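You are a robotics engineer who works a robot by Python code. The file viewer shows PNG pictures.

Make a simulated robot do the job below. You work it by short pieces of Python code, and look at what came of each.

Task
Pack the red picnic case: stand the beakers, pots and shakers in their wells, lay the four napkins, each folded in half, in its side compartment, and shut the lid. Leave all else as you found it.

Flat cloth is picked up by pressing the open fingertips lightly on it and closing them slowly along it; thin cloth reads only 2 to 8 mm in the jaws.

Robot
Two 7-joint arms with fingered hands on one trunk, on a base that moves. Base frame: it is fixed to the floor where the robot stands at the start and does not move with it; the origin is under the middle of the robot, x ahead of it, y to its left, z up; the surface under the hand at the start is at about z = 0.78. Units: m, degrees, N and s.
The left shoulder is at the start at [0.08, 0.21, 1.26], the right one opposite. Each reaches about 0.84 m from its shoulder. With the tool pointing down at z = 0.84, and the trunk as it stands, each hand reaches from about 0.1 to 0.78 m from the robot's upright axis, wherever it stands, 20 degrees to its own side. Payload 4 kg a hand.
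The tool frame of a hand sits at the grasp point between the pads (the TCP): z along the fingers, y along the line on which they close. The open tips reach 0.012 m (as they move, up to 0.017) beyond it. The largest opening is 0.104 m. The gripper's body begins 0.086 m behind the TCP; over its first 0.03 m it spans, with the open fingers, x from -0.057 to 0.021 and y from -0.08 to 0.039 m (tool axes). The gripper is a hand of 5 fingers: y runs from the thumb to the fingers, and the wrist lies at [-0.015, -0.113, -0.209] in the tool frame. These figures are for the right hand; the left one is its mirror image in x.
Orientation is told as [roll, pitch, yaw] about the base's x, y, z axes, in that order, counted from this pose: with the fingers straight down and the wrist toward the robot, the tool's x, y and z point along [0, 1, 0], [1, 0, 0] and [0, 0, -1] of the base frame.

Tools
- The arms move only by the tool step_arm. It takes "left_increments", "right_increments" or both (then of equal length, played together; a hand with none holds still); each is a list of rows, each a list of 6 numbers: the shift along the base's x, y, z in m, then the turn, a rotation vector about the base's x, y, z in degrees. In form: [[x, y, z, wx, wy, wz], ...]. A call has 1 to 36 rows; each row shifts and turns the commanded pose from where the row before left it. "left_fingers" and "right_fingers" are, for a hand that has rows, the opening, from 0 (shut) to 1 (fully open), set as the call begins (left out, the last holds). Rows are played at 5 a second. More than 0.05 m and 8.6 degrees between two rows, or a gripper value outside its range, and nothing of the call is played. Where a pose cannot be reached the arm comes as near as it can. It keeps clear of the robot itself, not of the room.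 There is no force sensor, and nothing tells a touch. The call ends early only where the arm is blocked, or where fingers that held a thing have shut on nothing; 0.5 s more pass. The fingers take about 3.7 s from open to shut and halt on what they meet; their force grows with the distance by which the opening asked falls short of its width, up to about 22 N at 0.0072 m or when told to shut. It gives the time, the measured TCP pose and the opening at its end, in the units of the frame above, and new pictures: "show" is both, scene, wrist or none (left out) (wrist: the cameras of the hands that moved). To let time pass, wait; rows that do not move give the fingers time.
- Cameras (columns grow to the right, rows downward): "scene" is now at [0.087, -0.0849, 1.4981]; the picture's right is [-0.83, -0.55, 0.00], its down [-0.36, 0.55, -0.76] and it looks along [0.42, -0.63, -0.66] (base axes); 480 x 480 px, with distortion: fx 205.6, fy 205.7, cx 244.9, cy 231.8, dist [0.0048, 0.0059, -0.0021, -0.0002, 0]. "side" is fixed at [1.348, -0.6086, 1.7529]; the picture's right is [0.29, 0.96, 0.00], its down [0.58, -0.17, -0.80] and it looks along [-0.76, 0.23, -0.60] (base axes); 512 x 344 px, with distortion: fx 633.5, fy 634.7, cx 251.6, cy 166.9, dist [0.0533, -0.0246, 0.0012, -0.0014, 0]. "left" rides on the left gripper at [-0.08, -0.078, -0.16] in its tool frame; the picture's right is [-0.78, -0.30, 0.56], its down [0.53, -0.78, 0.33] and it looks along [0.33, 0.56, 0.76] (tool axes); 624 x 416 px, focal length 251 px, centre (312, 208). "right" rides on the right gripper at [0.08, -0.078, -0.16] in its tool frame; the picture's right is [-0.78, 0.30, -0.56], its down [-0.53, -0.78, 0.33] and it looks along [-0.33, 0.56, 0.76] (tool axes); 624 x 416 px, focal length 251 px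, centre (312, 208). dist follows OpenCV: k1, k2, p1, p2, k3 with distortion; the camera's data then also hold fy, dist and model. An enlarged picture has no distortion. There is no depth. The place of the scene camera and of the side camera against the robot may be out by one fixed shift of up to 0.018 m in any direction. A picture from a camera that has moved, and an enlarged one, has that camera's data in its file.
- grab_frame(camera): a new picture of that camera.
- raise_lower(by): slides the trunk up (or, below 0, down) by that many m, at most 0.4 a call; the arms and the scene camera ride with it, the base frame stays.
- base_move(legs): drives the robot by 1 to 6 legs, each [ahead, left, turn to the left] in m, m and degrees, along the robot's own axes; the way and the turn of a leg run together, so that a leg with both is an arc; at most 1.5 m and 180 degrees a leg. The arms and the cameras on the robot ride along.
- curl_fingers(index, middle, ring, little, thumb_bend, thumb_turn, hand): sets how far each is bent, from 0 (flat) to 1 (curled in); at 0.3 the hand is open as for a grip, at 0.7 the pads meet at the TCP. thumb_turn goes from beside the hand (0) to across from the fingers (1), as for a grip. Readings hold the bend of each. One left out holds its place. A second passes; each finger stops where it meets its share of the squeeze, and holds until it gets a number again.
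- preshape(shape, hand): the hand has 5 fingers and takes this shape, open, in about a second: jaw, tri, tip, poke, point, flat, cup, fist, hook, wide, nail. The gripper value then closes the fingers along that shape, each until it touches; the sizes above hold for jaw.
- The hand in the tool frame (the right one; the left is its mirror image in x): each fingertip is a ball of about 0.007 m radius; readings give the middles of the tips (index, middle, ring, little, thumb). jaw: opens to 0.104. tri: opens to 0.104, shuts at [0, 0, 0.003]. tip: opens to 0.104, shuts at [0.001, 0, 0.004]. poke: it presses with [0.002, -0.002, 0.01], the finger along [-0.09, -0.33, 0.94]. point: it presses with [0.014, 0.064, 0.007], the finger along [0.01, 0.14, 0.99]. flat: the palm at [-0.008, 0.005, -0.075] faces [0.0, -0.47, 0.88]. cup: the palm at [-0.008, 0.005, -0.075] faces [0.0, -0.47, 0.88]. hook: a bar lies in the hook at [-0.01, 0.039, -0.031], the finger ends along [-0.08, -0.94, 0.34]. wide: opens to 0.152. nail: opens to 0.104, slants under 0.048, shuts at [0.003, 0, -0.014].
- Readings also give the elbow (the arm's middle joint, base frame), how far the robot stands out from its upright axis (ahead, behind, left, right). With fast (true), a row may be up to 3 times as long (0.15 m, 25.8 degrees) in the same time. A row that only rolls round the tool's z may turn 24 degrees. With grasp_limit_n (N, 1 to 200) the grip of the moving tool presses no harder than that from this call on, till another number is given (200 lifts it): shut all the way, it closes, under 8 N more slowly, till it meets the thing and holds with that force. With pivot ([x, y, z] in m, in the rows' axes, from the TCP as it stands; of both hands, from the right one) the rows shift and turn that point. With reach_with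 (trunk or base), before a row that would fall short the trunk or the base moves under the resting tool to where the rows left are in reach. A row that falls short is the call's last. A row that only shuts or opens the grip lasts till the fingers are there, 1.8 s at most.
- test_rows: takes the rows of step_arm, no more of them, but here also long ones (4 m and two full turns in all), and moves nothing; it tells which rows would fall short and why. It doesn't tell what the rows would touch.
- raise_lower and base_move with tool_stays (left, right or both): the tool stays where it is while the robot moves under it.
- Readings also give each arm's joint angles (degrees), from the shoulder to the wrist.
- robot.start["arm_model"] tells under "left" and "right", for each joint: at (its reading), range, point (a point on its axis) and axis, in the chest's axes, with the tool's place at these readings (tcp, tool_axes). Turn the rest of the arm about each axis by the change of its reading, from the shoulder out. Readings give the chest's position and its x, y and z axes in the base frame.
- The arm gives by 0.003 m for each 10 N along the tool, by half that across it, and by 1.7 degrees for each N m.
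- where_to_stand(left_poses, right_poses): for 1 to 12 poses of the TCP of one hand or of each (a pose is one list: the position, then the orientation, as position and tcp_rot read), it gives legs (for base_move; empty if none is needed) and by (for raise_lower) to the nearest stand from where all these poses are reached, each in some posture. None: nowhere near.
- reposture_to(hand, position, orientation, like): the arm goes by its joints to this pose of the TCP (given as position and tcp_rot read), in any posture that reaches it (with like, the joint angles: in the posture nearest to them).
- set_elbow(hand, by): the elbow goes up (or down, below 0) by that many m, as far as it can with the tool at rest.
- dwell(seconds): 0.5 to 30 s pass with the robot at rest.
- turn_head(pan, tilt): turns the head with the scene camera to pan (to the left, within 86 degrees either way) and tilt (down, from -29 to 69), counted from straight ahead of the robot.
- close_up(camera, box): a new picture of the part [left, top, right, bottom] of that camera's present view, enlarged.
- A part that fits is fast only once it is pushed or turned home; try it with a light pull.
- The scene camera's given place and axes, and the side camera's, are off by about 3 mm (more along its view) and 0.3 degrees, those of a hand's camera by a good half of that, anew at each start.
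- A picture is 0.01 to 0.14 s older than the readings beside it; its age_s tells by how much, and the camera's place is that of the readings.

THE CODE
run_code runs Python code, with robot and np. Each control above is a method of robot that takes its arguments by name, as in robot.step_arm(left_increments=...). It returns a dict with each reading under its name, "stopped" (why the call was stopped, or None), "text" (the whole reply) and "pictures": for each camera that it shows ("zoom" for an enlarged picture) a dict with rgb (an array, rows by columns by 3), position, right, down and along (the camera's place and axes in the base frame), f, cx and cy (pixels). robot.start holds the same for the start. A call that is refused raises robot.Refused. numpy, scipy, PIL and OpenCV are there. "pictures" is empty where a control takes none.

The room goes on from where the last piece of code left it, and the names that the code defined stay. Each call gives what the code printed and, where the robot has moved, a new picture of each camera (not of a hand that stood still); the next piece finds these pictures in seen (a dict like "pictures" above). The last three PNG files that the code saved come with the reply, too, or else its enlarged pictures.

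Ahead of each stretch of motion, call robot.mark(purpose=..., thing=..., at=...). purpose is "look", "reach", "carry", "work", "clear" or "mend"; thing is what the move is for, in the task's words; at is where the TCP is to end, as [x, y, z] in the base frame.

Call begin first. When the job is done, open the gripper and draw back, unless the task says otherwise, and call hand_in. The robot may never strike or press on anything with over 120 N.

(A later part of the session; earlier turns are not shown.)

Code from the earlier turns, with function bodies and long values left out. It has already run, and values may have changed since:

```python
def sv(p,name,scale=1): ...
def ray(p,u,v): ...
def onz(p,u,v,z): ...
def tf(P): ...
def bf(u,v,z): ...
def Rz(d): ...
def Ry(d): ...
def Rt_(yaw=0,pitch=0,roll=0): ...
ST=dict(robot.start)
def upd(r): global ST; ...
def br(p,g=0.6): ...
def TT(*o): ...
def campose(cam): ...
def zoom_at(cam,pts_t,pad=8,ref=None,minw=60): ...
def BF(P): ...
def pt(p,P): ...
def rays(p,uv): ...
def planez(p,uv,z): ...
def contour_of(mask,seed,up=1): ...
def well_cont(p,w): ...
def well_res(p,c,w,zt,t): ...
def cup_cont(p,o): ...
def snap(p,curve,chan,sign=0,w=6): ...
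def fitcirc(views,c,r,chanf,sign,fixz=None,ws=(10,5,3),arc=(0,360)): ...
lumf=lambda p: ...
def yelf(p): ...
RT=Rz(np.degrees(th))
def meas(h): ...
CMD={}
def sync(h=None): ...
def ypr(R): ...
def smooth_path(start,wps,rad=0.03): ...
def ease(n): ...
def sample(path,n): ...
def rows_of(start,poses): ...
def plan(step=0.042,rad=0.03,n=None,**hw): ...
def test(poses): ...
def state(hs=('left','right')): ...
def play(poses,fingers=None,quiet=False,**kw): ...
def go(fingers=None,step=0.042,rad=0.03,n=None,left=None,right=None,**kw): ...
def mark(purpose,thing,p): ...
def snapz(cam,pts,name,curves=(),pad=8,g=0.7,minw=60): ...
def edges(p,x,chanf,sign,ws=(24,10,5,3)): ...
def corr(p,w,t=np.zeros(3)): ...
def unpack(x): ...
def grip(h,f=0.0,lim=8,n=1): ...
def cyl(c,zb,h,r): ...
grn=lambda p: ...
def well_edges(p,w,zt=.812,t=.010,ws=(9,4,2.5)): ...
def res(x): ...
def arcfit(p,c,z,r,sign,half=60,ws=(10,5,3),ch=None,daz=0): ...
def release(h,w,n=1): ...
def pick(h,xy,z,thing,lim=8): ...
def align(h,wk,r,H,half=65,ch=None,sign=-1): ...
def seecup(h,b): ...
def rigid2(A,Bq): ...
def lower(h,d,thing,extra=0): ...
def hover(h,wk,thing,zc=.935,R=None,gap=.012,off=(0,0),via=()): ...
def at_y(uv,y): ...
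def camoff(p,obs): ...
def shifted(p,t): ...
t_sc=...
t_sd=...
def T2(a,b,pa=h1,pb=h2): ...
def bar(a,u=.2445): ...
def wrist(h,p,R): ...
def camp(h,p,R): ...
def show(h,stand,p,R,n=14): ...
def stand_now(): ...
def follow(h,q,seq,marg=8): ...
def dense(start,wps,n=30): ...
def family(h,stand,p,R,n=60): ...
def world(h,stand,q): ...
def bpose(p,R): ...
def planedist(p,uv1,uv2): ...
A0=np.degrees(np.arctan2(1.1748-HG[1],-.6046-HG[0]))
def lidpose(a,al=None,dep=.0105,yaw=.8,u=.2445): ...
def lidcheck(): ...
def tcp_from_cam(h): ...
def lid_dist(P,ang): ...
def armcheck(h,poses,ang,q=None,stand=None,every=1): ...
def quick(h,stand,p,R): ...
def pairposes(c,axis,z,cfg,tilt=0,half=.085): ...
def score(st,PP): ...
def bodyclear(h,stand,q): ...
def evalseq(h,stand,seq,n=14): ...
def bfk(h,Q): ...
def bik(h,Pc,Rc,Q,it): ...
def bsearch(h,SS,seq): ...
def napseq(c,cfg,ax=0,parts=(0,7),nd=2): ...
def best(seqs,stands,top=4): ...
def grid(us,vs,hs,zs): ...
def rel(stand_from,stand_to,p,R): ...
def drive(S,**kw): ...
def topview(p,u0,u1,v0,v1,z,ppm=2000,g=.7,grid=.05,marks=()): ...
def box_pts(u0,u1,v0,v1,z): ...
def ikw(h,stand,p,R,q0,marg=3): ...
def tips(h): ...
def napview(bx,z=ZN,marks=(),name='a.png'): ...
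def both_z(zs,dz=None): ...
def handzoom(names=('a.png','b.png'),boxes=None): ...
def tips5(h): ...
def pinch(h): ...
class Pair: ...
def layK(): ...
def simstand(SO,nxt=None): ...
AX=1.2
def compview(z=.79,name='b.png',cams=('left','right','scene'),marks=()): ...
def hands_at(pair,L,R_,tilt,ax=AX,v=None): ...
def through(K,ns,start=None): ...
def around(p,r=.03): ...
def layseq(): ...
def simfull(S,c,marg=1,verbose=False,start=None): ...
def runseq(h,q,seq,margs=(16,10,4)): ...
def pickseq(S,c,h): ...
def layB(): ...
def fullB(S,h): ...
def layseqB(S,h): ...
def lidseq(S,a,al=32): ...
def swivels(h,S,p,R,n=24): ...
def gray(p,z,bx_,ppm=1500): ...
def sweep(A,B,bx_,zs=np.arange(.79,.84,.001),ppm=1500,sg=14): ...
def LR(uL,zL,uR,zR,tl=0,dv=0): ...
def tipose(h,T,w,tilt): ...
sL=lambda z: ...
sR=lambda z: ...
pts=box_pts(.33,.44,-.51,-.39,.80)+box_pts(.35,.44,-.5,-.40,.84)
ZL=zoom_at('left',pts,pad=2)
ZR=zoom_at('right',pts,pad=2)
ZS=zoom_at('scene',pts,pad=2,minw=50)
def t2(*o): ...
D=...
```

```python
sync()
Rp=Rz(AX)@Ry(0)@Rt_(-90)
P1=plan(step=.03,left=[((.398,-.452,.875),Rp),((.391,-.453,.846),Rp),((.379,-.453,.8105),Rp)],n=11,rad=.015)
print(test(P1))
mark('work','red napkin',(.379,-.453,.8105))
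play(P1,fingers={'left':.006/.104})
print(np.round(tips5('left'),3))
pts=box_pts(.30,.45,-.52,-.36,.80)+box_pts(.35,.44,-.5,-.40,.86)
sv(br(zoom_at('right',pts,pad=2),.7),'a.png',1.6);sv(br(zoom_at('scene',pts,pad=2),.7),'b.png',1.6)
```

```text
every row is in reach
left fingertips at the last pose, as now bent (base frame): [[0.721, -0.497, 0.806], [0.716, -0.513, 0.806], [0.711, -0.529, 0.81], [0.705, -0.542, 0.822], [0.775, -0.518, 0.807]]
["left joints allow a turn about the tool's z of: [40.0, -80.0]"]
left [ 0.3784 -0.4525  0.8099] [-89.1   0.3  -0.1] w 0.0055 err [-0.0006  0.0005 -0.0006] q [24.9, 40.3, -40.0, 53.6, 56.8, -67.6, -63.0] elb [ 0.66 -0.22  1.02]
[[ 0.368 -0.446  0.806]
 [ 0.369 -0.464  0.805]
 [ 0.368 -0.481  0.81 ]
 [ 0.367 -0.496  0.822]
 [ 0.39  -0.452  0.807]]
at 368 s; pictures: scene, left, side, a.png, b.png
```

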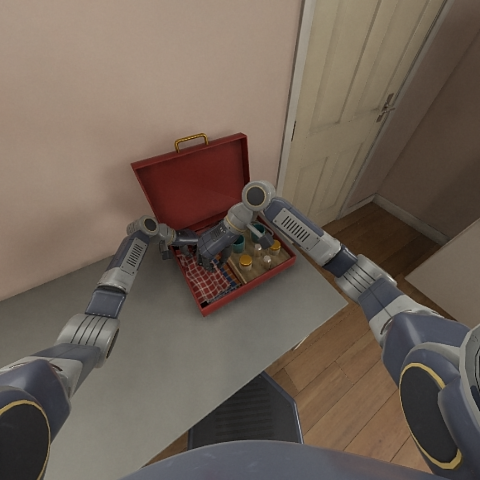

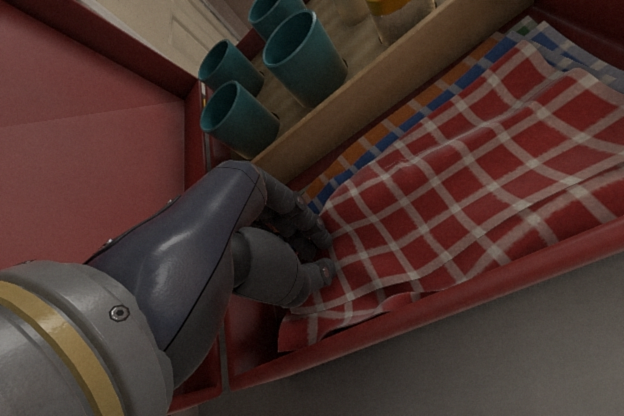

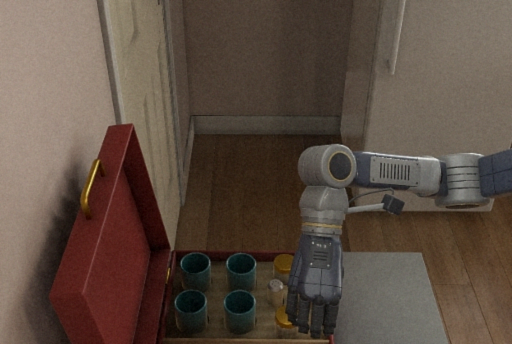

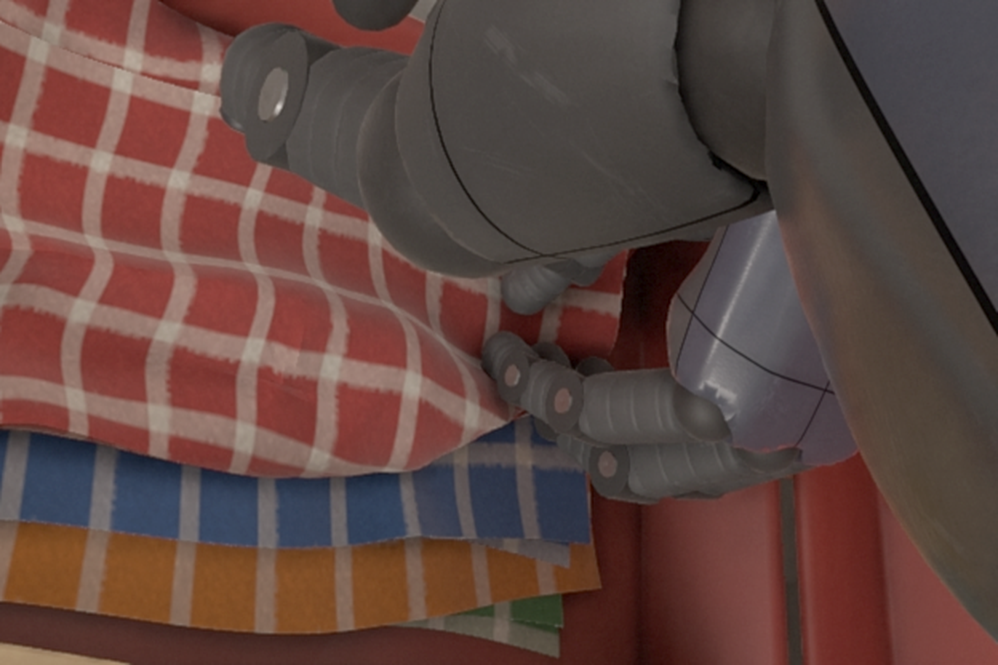

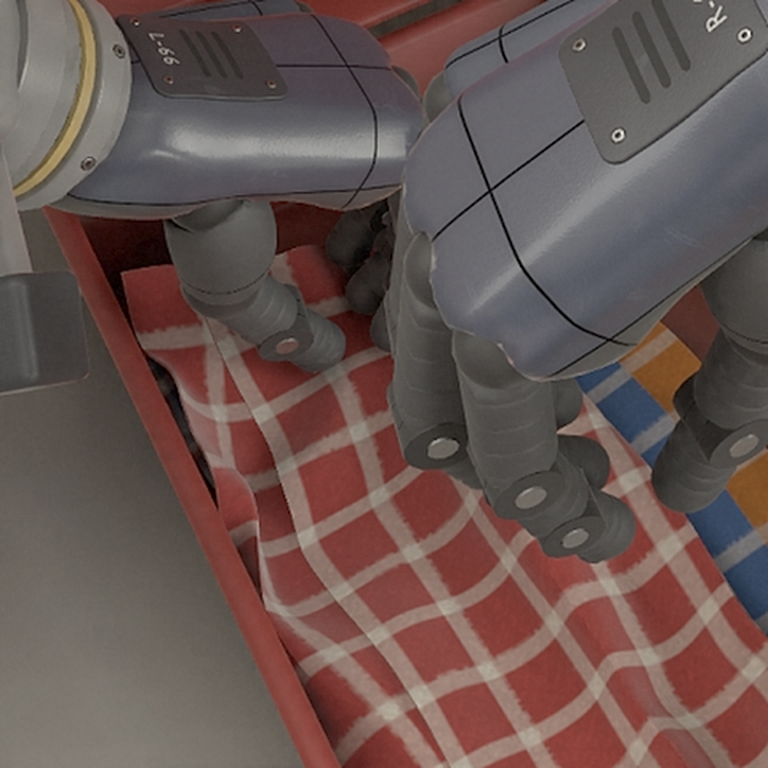

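```python
mark('clear','red napkin',(.44,-.43,.94))
Rq=Rz(AX)@Ry(10)@Rt_(-90)
go(left=[((.380,-.453,.875),Rp),((.44,-.43,.94),Rq)],step=.03,rad=.03)
pts=box_pts(.28,.44,-.52,-.22,.80)+box_pts(.3,.44,-.5,-.24,.83)
ZL=zoom_at('left',pts);ZR=zoom_at('right',pts);ZS=zoom_at('scene',pts,pad=2)
sv(br(ZL,.7),'a.png',2);sv(br(ZR,.7),'b.png',2);sv(br(ZS,.7),'c.png',2)
```

```text
["left joints allow a turn about the tool's z of: [130.0, -140.0]"]
left [ 0.4401 -0.4297  0.9399] [-88.8  -9.7   0. ] w 0.0055 err [ 0.0001  0.0003 -0.0001] q [39.7, 35.9, -34.1, 81.0, 61.9, -87.3, -58.3] elb [ 0.71 -0.19  1.  ]
at 370 s; pictures: scene, left, side, a.png, b.png, c.png
```

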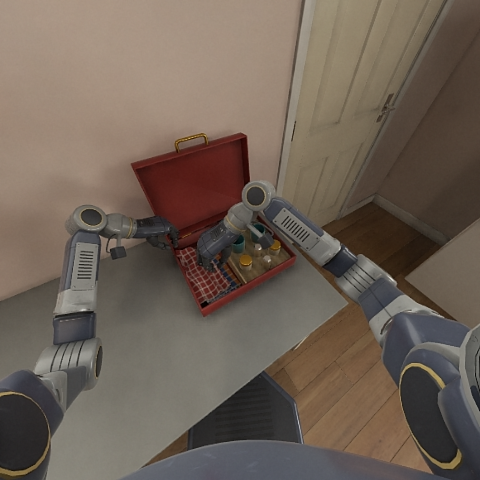

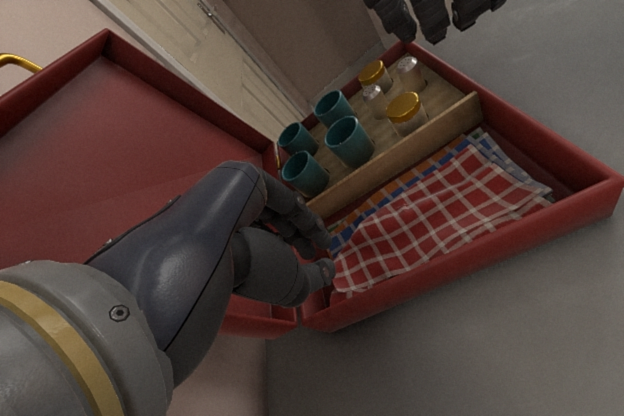

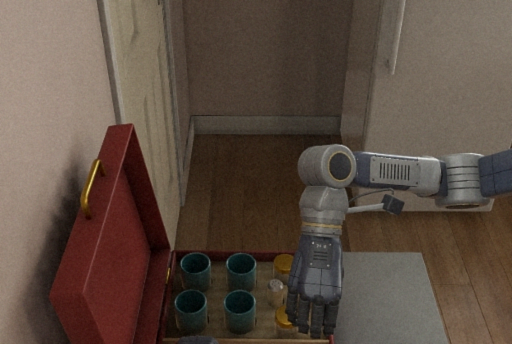

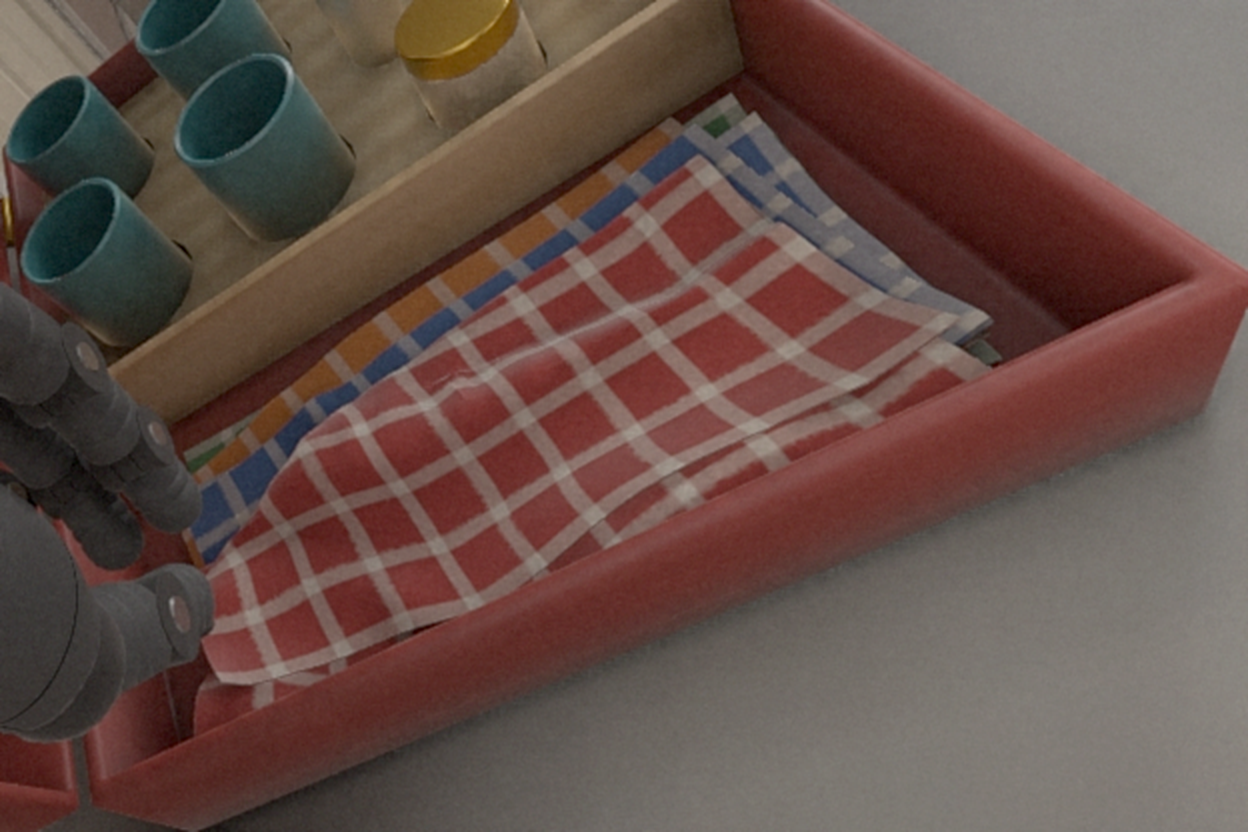

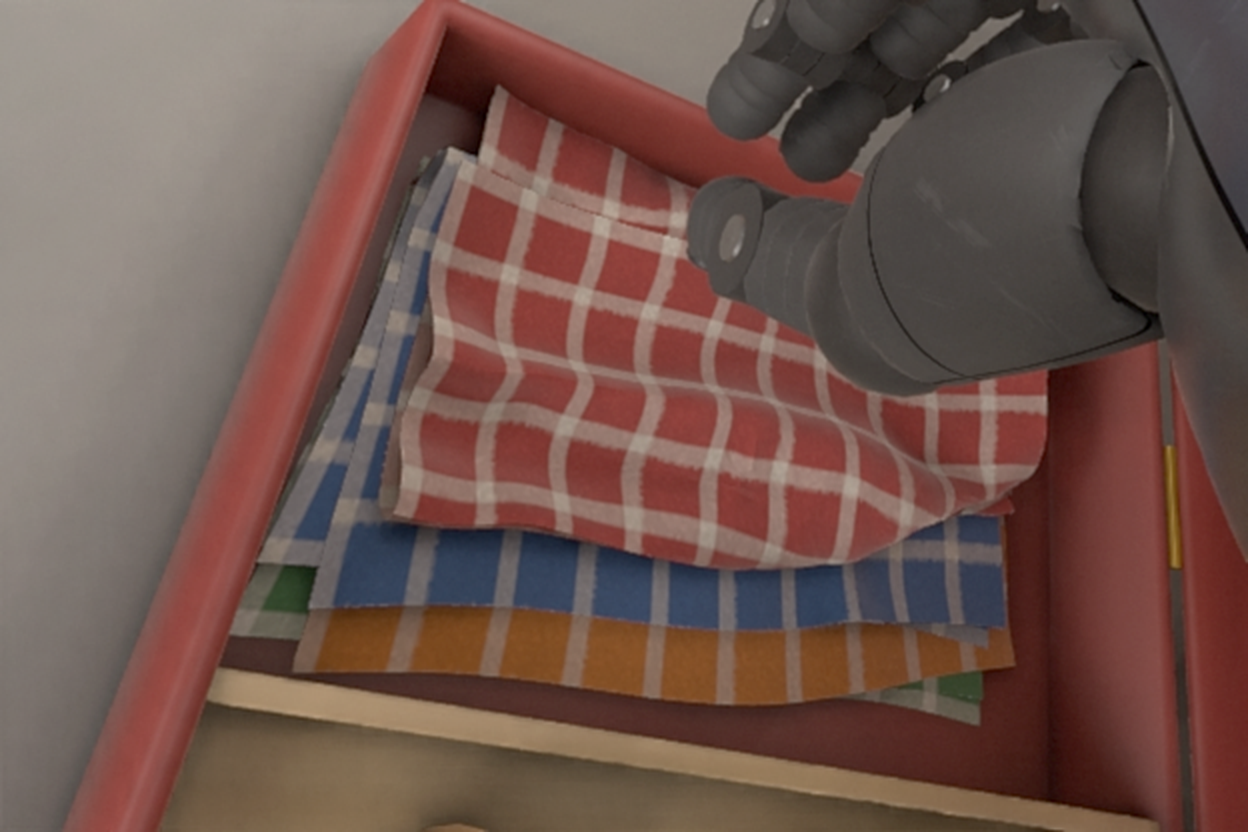

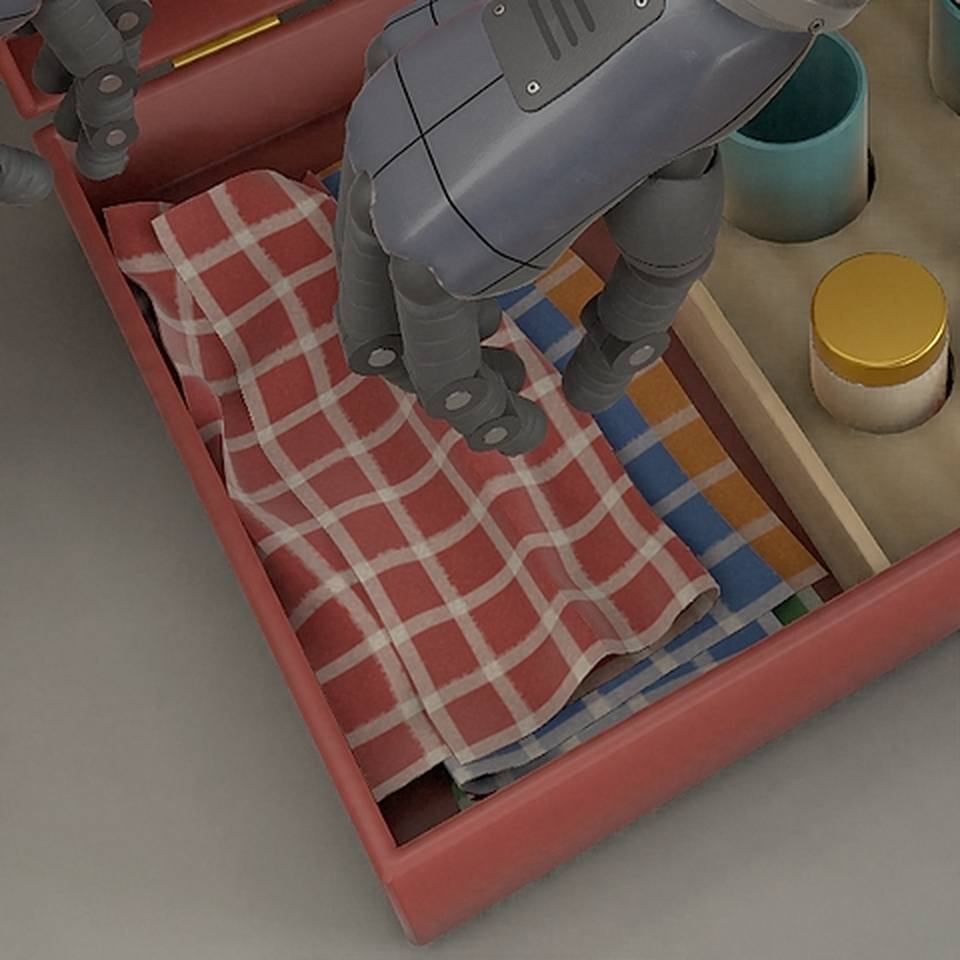

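```python
D={'top corner':[(ZL,218,680),(ZS,152,217)],'01':[(ZL,278,672),(ZS,188,268)],'11':[(ZL,255,612),(ZS,243,238),(ZR,989,405)],'21':[(ZL,232,565),(ZS,300,205),(ZR,989,472)],
'22':[(ZL,283,527),(ZR,935,470)],'33':[(ZL,308,443),(ZR,905,520)],'34':[(ZL,358,422),(ZR,850,487)],'neartop':[(ZL,957,318),(ZS,465,762),(ZR,463,162)],'nearbot':[(ZS,378,800),(ZR,499,88)],'nearfold':[(ZL,700,158),(ZS,718,590),(ZR,392,515)]}
for k,o in D.items(): print(k,*t2(*o))
hp=[(.19,-.60,1.18),(.32,-.60,1.18),(.19,-.59,1.13),(.32,-.59,1.13)]
H1=zoom_at('side',hp,pad=10);H2=zoom_at('scene',hp,pad=6,minw=50)
sv(br(H1,.7),'a.png',2);sv(br(H2,.7),'b.png',2)
sv(br(campose('left'),.7),'c.png',2)
```

```text
top corner [ 0.419 -0.478  0.832] [0.0021 0.0021]
01 [ 0.416 -0.466  0.812] [0.0027 0.0027]
11 [ 0.393 -0.468  0.809] [0.0015 0.0036 0.0022]
21 [ 0.371 -0.472  0.807] [0.001  0.0038 0.0029]
22 [ 0.366 -0.447  0.804] [0.001 0.001]
33 [ 0.346 -0.424  0.816] [0.0004 0.0004]
34 [ 0.351 -0.402  0.816] [0.0012 0.0012]
neartop [ 0.411 -0.254  0.813] [0.0021 0.0032 0.0019]
nearbot [ 0.436 -0.257  0.816] [0.002 0.002]
nearfold [ 0.318 -0.265  0.807] [0.0017 0.0028 0.0015]
at 370 s; pictures: a.png, b.png, c.png
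```

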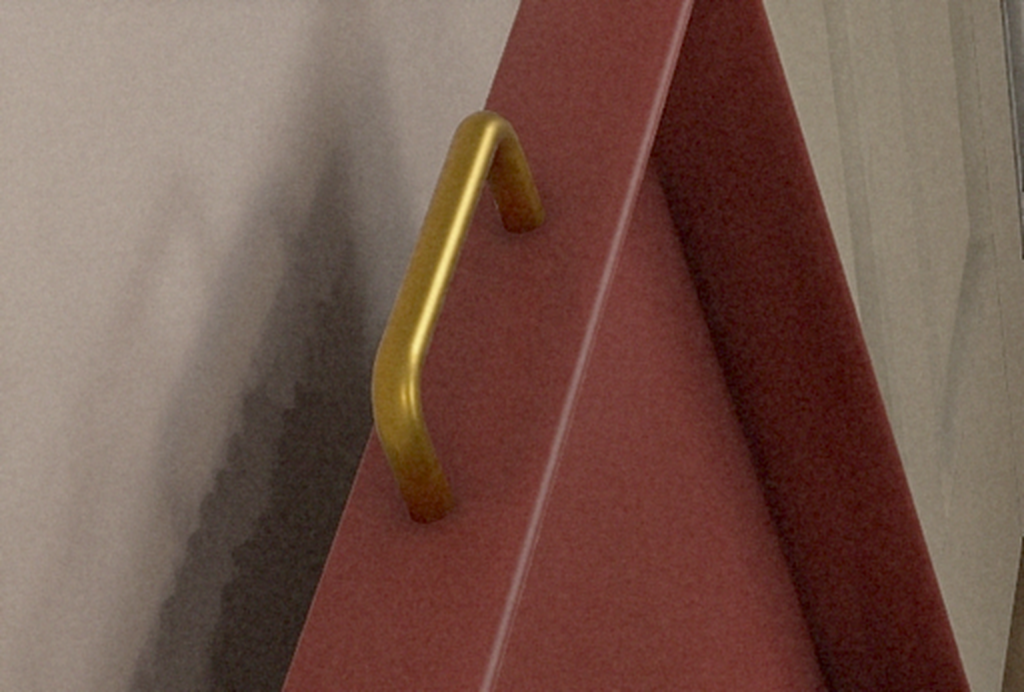

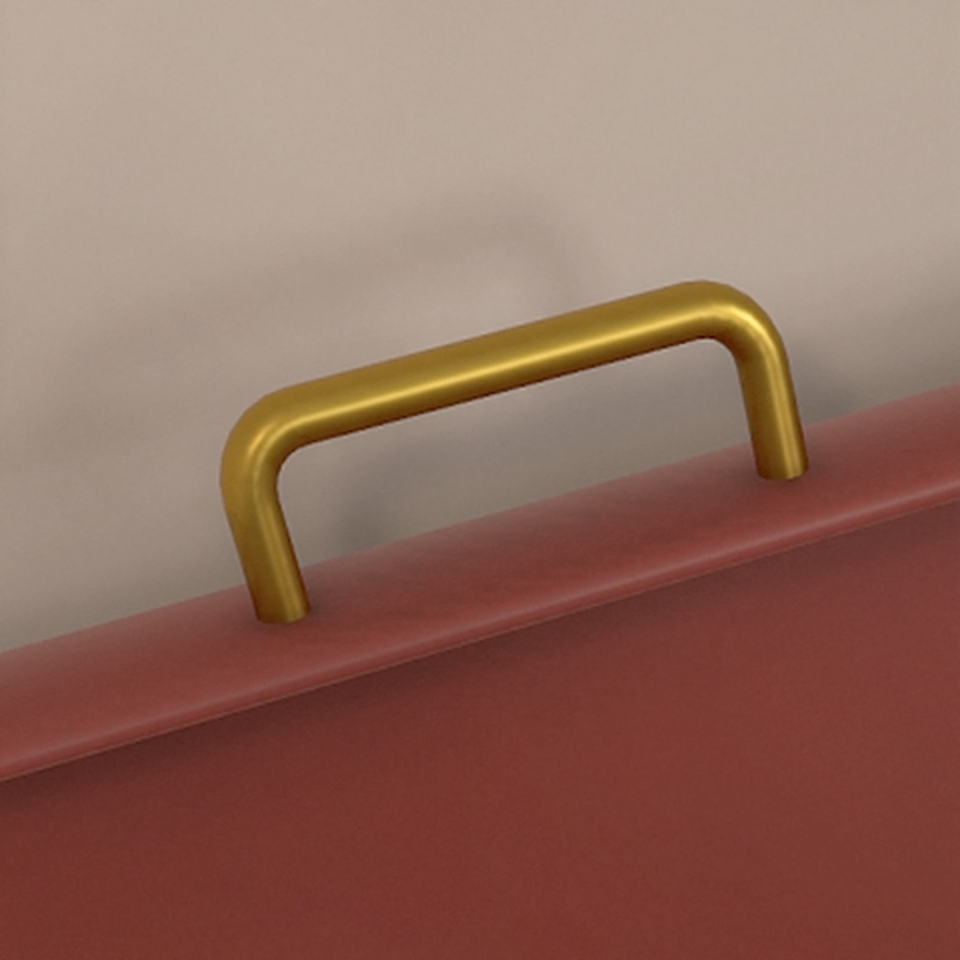

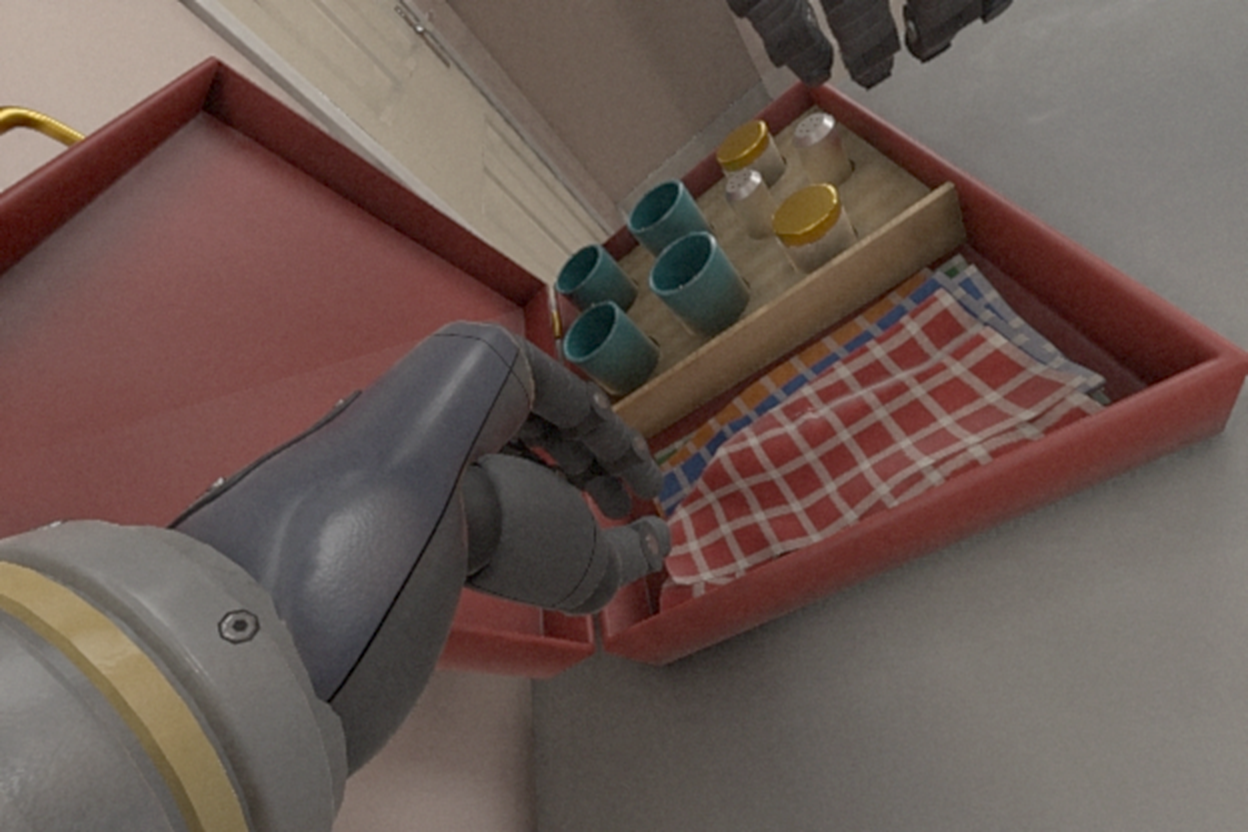

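```python
f1=t2((H1,522,220),(H2,782,468));f2=t2((H1,430,508),(H2,283,612));print(f1,f2)
# bar axis: fit a line to both views
from scipy.optimize import least_squares
oS=[(330,402),(500,356),(680,310)];oD=[(462,172),(435,255),(410,335)]
def dist_line(p,xy,a,d):
    o,r=ray(p,xy[0]/2,xy[1]/2);n=np.cross(r,d);return (a-o)@n/np.linalg.norm(n)
def res(x):
    a=bf(.25,x[0],x[1]);d=bf(.35,x[0]+.1*np.tan(np.radians(x[2])),x[1])-a
    return [dist_line(H2,q,a,d) for q in oS]+[dist_line(H1,q,a,d) for q in oD]
s=least_squares(res,[-.6,1.175,1]);print(s.x,np.round(s.fun,4))
print('old model bar',lidpose(A0,32,dep=0)[0])
print(stand_now())
```

```text
(array([ 0.196, -0.607,  1.14 ]), array([0.002, 0.002])) (array([ 0.296, -0.608,  1.139]), array([0.0019, 0.0019]))
[-0.6135  1.1691  0.0024] [-0.0001 -0.0001  0.0003 -0.0001 -0.0001  0.0002]
old model bar [ 0.2445 -0.6046  1.1748]
(np.float64(0.5073986436027107), np.float64(0.12949065863925927), np.float64(-26.89999999999999), np.float64(1.2579))
at 370 s; pictures: none, as the robot has not moved
```

```python
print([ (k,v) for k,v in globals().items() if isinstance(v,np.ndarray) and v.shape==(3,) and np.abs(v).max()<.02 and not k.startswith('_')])
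# hinge corner seen by hand cameras
hg=[(.35,-.53,.837),(.41,-.53,.837),(.38,-.51,.837),(.38,-.55,.837)]
G1=zoom_at('right',hg,pad=10);G2=zoom_at('scene',hg,pad=5,minw=40);G3=robot.close_up(camera='left',box=[0,20,150,120])['pictures']['zoom']
sv(br(G1,.7),'a.png',1.5);sv(br(G2,.7),'b.png',1.5);sv(br(G3,.7),'c.png',1.5)
```

```text
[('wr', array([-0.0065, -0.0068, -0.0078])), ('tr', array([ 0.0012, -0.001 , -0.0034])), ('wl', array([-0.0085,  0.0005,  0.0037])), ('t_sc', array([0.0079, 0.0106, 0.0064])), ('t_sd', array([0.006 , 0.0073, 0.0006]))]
at 370 s; pictures: a.png, b.png, c.png
```

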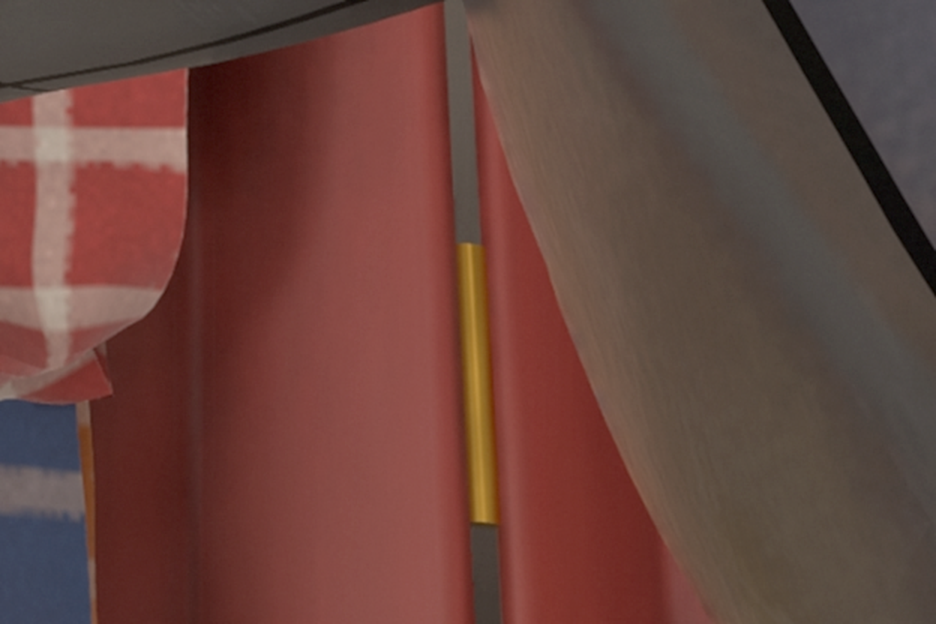

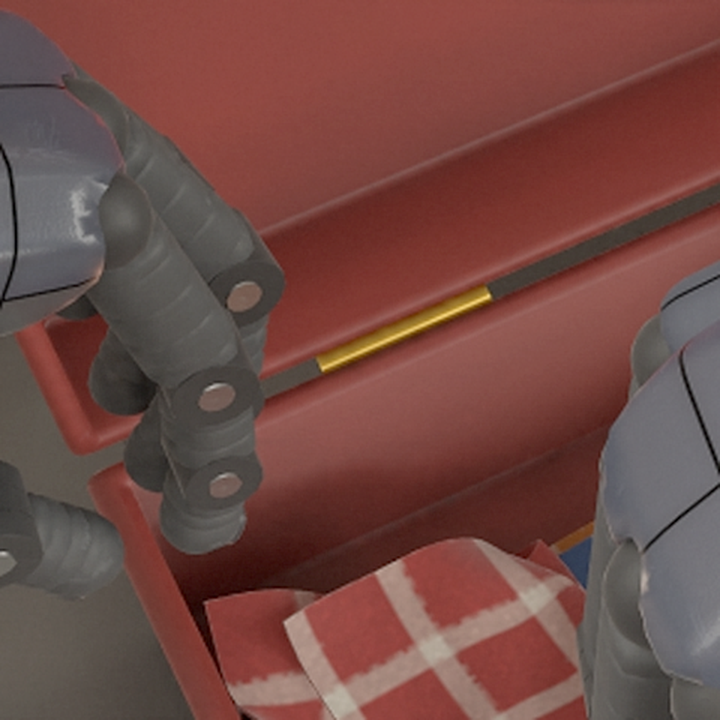

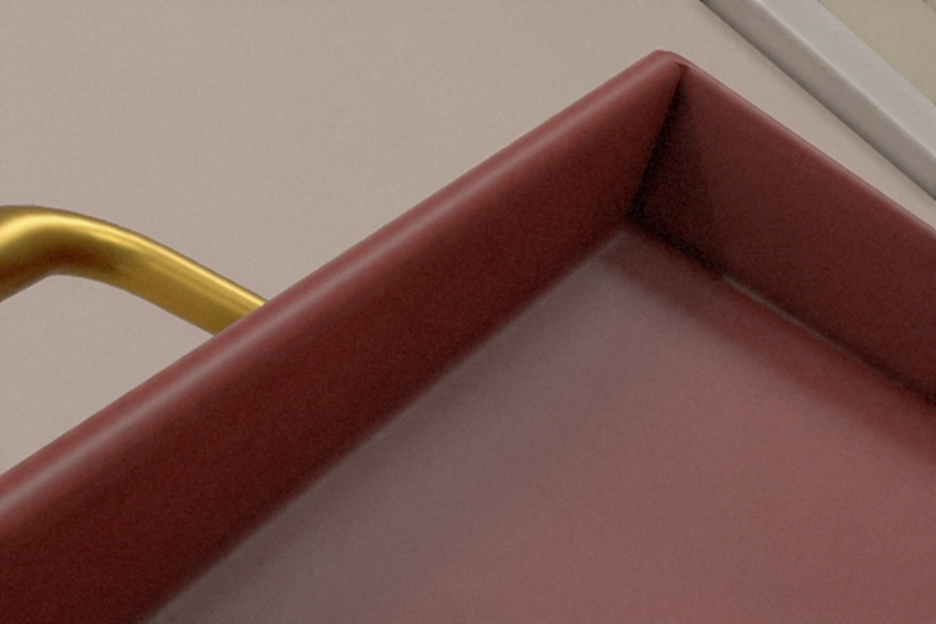

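```python
for a,b in [((470,245),(322,366)),((485,522),(490,293))]:
    print(TT((G1,a[0]/1.5,a[1]/1.5),(G2,b[0]/1.5,b[1]/1.5)), np.round(tf(onz(G1,a[0]/1.5,a[1]/1.5,.837)),4))
print('offset in table frame',RT.T@t_sd,RT.T@t_sc)
H1s=shifted(H1,t_sd)
print(t2((H1s,522,220),(H2,782,468)),t2((H1s,430,508),(H2,283,612)))
print('corner',TT((H1s,485/2,133/2),(H2,728/2,315/2),(G3,35/1.5,238/1.5)))
def res(x):
    a=bf(.25,x[0],x[1]);d=bf(.35,x[0]+.1*np.tan(np.radians(x[2])),x[1])-a
    return [dist_line(H2,q,a,d) for q in oS]+[dist_line(H1s,q,a,d) for q in oD]
s=least_squares(res,[-.6,1.175,1]);print(s.x,np.round(s.fun,4))
S=stand_now()
for a,al in [(A0,32),(60,32),(30,32),(3.7,32),(3.7,26)]:
    p,R=lidpose(a,al,u=.25,yaw=1.2);print(a,al,np.round(p,3))
    for x in swivels('right',S,p,R): print('   ',x)
```

```text
(array([ 0.3886, -0.5331,  0.8367]), [0.0025, 0.0025]) [ 0.3891 -0.5293  0.837 ]
(array([ 0.3488, -0.534 ,  0.8355]), [0.0024, 0.0024]) [ 0.3494 -0.5289  0.837 ]
offset in table frame [0.0037 0.0087 0.0006] [0.0045 0.0125 0.0064]
(array([ 0.2  , -0.598,  1.143]), array([0.0003, 0.0003])) (array([ 0.299, -0.6  ,  1.142]), array([0.0001, 0.0001]))
corner (array([ 0.2053, -0.6007,  1.1724]), [0.0008, 0.0005, 0.0008])
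[-0.603   1.1742  0.0058] [-0.0001 -0.0001  0.0003 -0.0001 -0.0001  0.0002]
102.29152968757526 32 [ 0.25  -0.61   1.166]
    (33, np.float64(0.294), array([ -4.,  90., -81.,  35.,  61., -28.,  22.]), array([ 0.15, -0.11,  1.25]))
    (33, np.float64(0.269), array([-14.,  77., -24.,  35.,  25., -39.,   0.]), array([ 0.21, -0.12,  1.17]))
    (33, np.float64(0.29), array([ -6.,  85., -64.,  35.,  50., -32.,  16.]), array([ 0.16, -0.12,  1.22]))
    (33, np.float64(0.236), array([-29.,  77.,  27.,  35.,  -6., -42., -22.]), array([ 0.31, -0.13,  1.17]))
    (3, np.float64(0.268), array([ -11.,  107., -144.,   35.,  -51.,   10., -163.]), array([ 0.2 , -0.11,  1.36]))
    (21, np.float64(0.287), array([  -5.,  100., -113.,   35.,  -93.,   18., -151.]), array([ 0.16, -0.11,  1.32]))
    (29, np.float64(0.292), array([ -4.,  95., -99.,  35.,  75., -23.,  27.]), array([ 0.15, -0.11,  1.29]))
    (33, np.float64(0.281), array([ -9.,  80., -45.,  35.,  37., -36.,   9.]), array([ 0.18, -0.12,  1.19]))
60 32 [ 0.245 -0.364  1.128]
    (38, np.float64(0.249), array([ 30.,  53., -62., 109.,  25., -62.,  29.]), array([0.08, 0.04, 1.07]))
    (38, np.float64(0.219), array([ 20.,  43., -46., 109.,  21., -67.,  16.]), array([0.13, 0.03, 1.03]))
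    (38, np.float64(0.191), array([  5.,  36., -26., 109.,  17., -71.,   4.]), array([0.19, 0.02, 1.  ]))
    (38, np.float64(0.273), array([ 39.,  85., -90., 109.,  27., -47.,  66.]), array([0.01, 0.05, 1.23]))
    (38, np.float64(0.267), array([ 37.,  68., -77., 109.,  27., -55.,  47.]), array([0.03, 0.05, 1.14]))
    (38, np.float64(0.154), array([-29.,  34.,  17., 109.,   9., -75., -16.]), array([0.3, 0. , 1. ]))
30 32 [ 0.242 -0.237  1.001]
    (22, np.float64(0.089), array([  6.,  -9., -12., 125.,  25., -53., -25.]), array([0.32, 0.21, 0.96]))
    (10, np.float64(0.132), array([  97.,   23., -118.,  125.,   17.,  -44.,    5.]), array([0.19, 0.24, 0.99]))
    (22, np.float64(0.184), array([  64.,   68., -120.,  125.,  -15.,  -42.,   81.]), array([0.01, 0.17, 1.16]))
    (22, np.float64(0.094), array([-11.,  -8.,   3., 125.,  24., -52., -23.]), array([0.31, 0.21, 0.96]))
    (22, np.float64(0.083), array([ 27., -10., -32., 125.,  25., -54., -30.]), array([0.34, 0.2 , 0.97]))
    (22, np.float64(0.061), array([ 73., -27., -64., 125.,  26., -64., -52.]), array([0.43, 0.15, 1.  ]))
    (21, np.float64(0.153), array([  86.,   34., -114.,  125.,   10.,  -41.,   22.]), array([0.13, 0.24, 1.01]))
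    (22, np.float64(0.076), array([ 46., -13., -47., 125.,  26., -56., -35.]), array([0.36, 0.19, 0.97]))
    (22, np.float64(0.171), array([  76.,   47., -115.,  125.,    0.,  -39.,   45.]), array([0.07, 0.22, 1.06]))
3.7 32 [ 0.241 -0.192  0.85 ]
    (34, np.float64(0.085), array([ 51., -32., -28., 106.,  58., -50., -89.]), array([0.46, 0.2 , 1.01]))
    (39, np.float64(0.097), array([ 28., -27., -17., 106.,  61., -40., -80.]), array([0.41, 0.25, 1.  ]))
    (22, np.float64(0.044), array([  82.,  -44.,  -35.,  106.,   49.,  -68., -104.]), array([0.5 , 0.09, 1.05]))
    (39, np.float64(0.145), array([-27., -27.,  14., 106.,  57., -18., -54.]), array([0.29, 0.31, 1.  ]))
3.7 26 [ 0.241 -0.191  0.85 ]
    (38, np.float64(0.098), array([ 37., -27., -25., 109.,  46., -45., -70.]), array([0.42, 0.23, 1.  ]))
    (3, np.float64(0.169), array([ 104.,   37., -143.,  109.,  -12.,  -19.,   38.]), array([0.15, 0.29, 1.03]))
    (29, np.float64(0.071), array([ 67., -37., -37., 109.,  43., -58., -86.]), array([0.48, 0.15, 1.03]))
    (38, np.float64(0.141), array([-36., -26.,  20., 109.,  33., -24., -27.]), array([0.27, 0.3 , 1.  ]))
    (7, np.float64(0.178), array([  90.,   45., -140.,  109.,  -32.,  -24.,   69.]), array([0.09, 0.27, 1.06]))
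    (38, np.float64(0.114), array([  9., -24.,  -8., 109.,  45., -36., -56.]), array([0.37, 0.27, 0.99]))
    (21, np.float64(0.039), array([ 83., -45., -40., 109.,  39., -67., -98.]), array([0.5 , 0.09, 1.06]))
    (38, np.float64(0.13), array([-14., -23.,   7., 109.,  41., -30., -44.]), array([0.32, 0.29, 0.99]))
    (6, np.float64(0.185), array([  75.,   54., -141.,  109.,  -43.,  -33.,   93.]), array([0.04, 0.22, 1.1 ]))
at 370 s; pictures: none, as the robot has not moved
```

```python
a=tf(onz(ZS,398/2,848/2,.835));b=tf(onz(ZS,55/2,133/2,.835));print(a,b,np.degrees(np.arctan2(-(a[0]-b[0]),a[1]-b[1])))
a=tf(onz(ZL,1193/2,277/2,.837));b=tf(onz(ZL,105/2,785/2,.837));print(a,b,np.degrees(np.arctan2(-(a[0]-b[0]),a[1]-b[1])))
a=tf(onz(ZR,447/2,20/2,.837));b=tf(onz(ZR,160/2,830/2,.837));print(a,b,np.degrees(np.arctan2((a[1]-b[1]),a[0]-b[0])))
HG=np.array([-.530,.837]);bar=np.array([-.603,1.174]);RB=np.linalg.norm(bar-HG);A0=np.degrees(np.arctan2(*(bar-HG)[::-1]));print(RB,A0)
YL=.6;UL=.2515
def LP(a,dep=.0105): return lidpose(a,np.interp(a,[4,A0],[33,32]),dep=dep,yaw=YL,u=UL)
pg,Rg=LP(A0,.007);pre=pg-Rg[:,2]*.06
Rmid=Rt_(35,-18)
PR=plan(step=.046,rad=.05,right=[((.315,-.36,1.14),Rmid),(pre+[0,.02,.012],Rg),(pre+Rg[:,2]*.015,Rg)],left=[((.60,-.33,.99),Rt_(-60,-10))])
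print(len(PR['right']));print(test(PR))
seq=PR['right'][1::2]+[(pg,Rg)]+[LP(a) for a in np.linspace(A0,3.7,14)[1:]]
print(len(seq));print(test({'right':seq}))
m,o=runseq('right',np.array(ST['right_joints']) if 'right_joints' in ST else np.array([16.4,52,-58.3,84.6,81.7,-87.3,-53.6]),[(S,*x) for x in seq]);print(m)
for q,e,el in o: print(q.round(),round(e,4),el.round(2))
```

```text
[ 0.4376 -0.2359  0.835 ] [ 0.4344 -0.5308  0.835 ] -0.6080082687978056
[ 0.4393 -0.2277  0.837 ] [ 0.4382 -0.5231  0.837 ] -0.20686291096821646
[ 0.4389 -0.2295  0.837 ] [ 0.2536 -0.2277  0.837 ] -0.5507451671527255
0.34481589290518494 102.2224160868808
14
every row is in reach
left fingertips at the last pose, as now bent (base frame): [[0.983, -0.453, 0.987], [0.987, -0.469, 0.987], [0.99, -0.486, 0.991], [0.995, -0.5, 1.003], [1.004, -0.454, 0.984]]
right fingertips at the last pose, as now bent (base frame): [[0.591, -0.61, 1.207], [0.575, -0.606, 1.208], [0.559, -0.6, 1.211], [0.547, -0.591, 1.223], [0.59, -0.591, 1.197]]
21
every row is in reach
right fingertips at the last pose, as now bent (base frame): [[0.7, -0.233, 0.851], [0.683, -0.229, 0.852], [0.667, -0.223, 0.856], [0.655, -0.215, 0.867], [0.699, -0.215, 0.842]]
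16
[ 18.  54. -55.  87.  80. -84. -45.] 0.0001 [0.11 0.   1.07]
[ 19.  57. -51.  89.  76. -79. -32.] 0.0002 [ 0.1  -0.01  1.08]
[ 18.  61. -48.  91.  70. -75. -17.] 0.0 [ 0.1  -0.02  1.1 ]
[ 15.  66. -46.  86.  60. -70.  -5.] 0.0002 [ 0.1  -0.04  1.12]
[  8.  72. -45.  75.  49. -62.   4.] 0.0002 [ 0.11 -0.07  1.15]
[ -0.  78. -45.  59.  35. -53.  16.] 0.0 [ 0.14 -0.1   1.19]
[ -5.  80. -45.  46.  34. -45.  14.] 0.0 [ 0.16 -0.11  1.19]
[ -9.  80. -45.  37.  35. -37.  11.] 0.0 [ 0.18 -0.12  1.19]
[ -1.  74. -46.  55.  31. -45.  18.] 0.0001 [ 0.15 -0.1   1.16]
[  5.  69. -47.  70.  28. -52.  22.] 0.0 [ 0.13 -0.07  1.14]
[ 10.  63. -48.  83.  26. -58.  24.] 0.0001 [ 0.12 -0.05  1.11]
[ 15.  57. -50.  94.  24. -62.  24.] 0.0 [ 0.11 -0.02  1.09]
[ 21.  51. -52. 104.  22. -64.  24.] 0.0 [0.11 0.01 1.06]
[ 27.  43. -55. 113.  20. -65.  22.] 0.0001 [0.12 0.05 1.03]
[ 36.  32. -61. 119.  17. -63.  17.] 0.0 [0.14 0.1  1.  ]
[ 49.  18. -69. 124.  16. -59.   5.] 0.0001 [0.2  0.15 0.97]
[ 66. -14. -69. 126.  21. -59. -32.] 0.0001 [0.37 0.17 0.97]
[ 56. -26. -50. 125.  30. -56. -52.] 0.0001 [0.43 0.19 0.99]
[ 51. -31. -38. 121.  41. -52. -66.] 0.0 [0.45 0.2  1.01]
[ 48. -33. -30. 114.  52. -49. -79.] 0.0001 [0.46 0.21 1.02]
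[ 46. -32. -26. 106.  61. -47. -90.] 0.0001 [0.45 0.21 1.01]
at 370 s; pictures: scene, side
```

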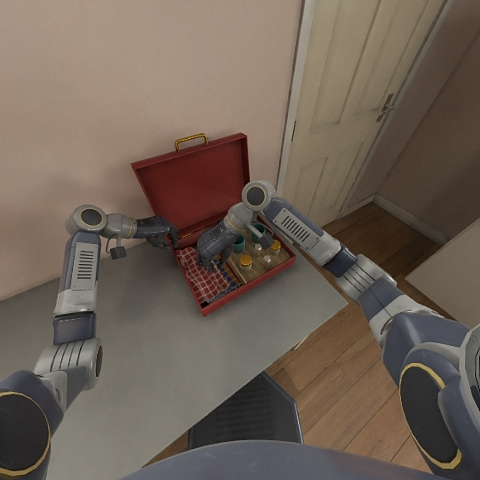

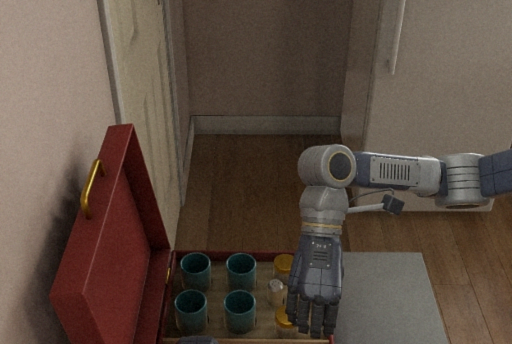

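```python
YL=-.4;UL=.2495
pg,Rg=LP(A0,.007);pre=pg-Rg[:,2]*.045
mark('reach','lid handle',pre)
upd(robot.preshape(shape='tri',hand='right'));sync()
PR=plan(step=.046,rad=.05,right=[((.315,-.36,1.14),Rmid),(pre+[0,.03,.022],Rg),(pre,Rg)],left=[((.60,-.33,.99),Rt_(-60,-10))])
play(PR,fingers={'right':.03/.104,'left':.7})
print(np.round(tips5('right'),4))
B1=robot.close_up(camera='right',box=[200,150,440,330])['pictures']['zoom'];sv(br(B1,.7),'a.png',2)
B2=zoom_at('side',[(.19,-.60,1.14),(.31,-.60,1.14),(.25,-.55,1.26)],pad=15);sv(br(B2,.7),'b.png',2)
```

```text
["left joints allow a turn about the tool's z of: [190.0, -100.0]", "right joints allow a turn about the tool's z of: [70.0, -50.0]"]
right [ 0.2503 -0.583   1.2065] [ -0.6 -31.6   0.2] w 0.0302 err [ 0.0007 -0.0002  0.0003] q [-5.9, 81.0, -45.1, 45.8, 33.0, -46.0, 16.4] elb [ 0.16 -0.11  1.2 ]
left [ 0.6002 -0.3299  0.9893] [-60.2 -10.   -0.1] w 0.0735 err [ 0.0002  0.0001 -0.0007] q [68.0, 11.8, -24.4, 121.4, 53.6, -107.2, -48.0] elb [ 0.69 -0.06  0.96]
[[ 0.258  -0.6036  1.2148]
 [ 0.2418 -0.6038  1.2142]
 [ 0.2256 -0.5484  1.2501]
 [ 0.2125 -0.5443  1.2541]
 [ 0.2503 -0.5655  1.1917]]
at 375 s; pictures: scene, right, left, side, a.png, b.png
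```

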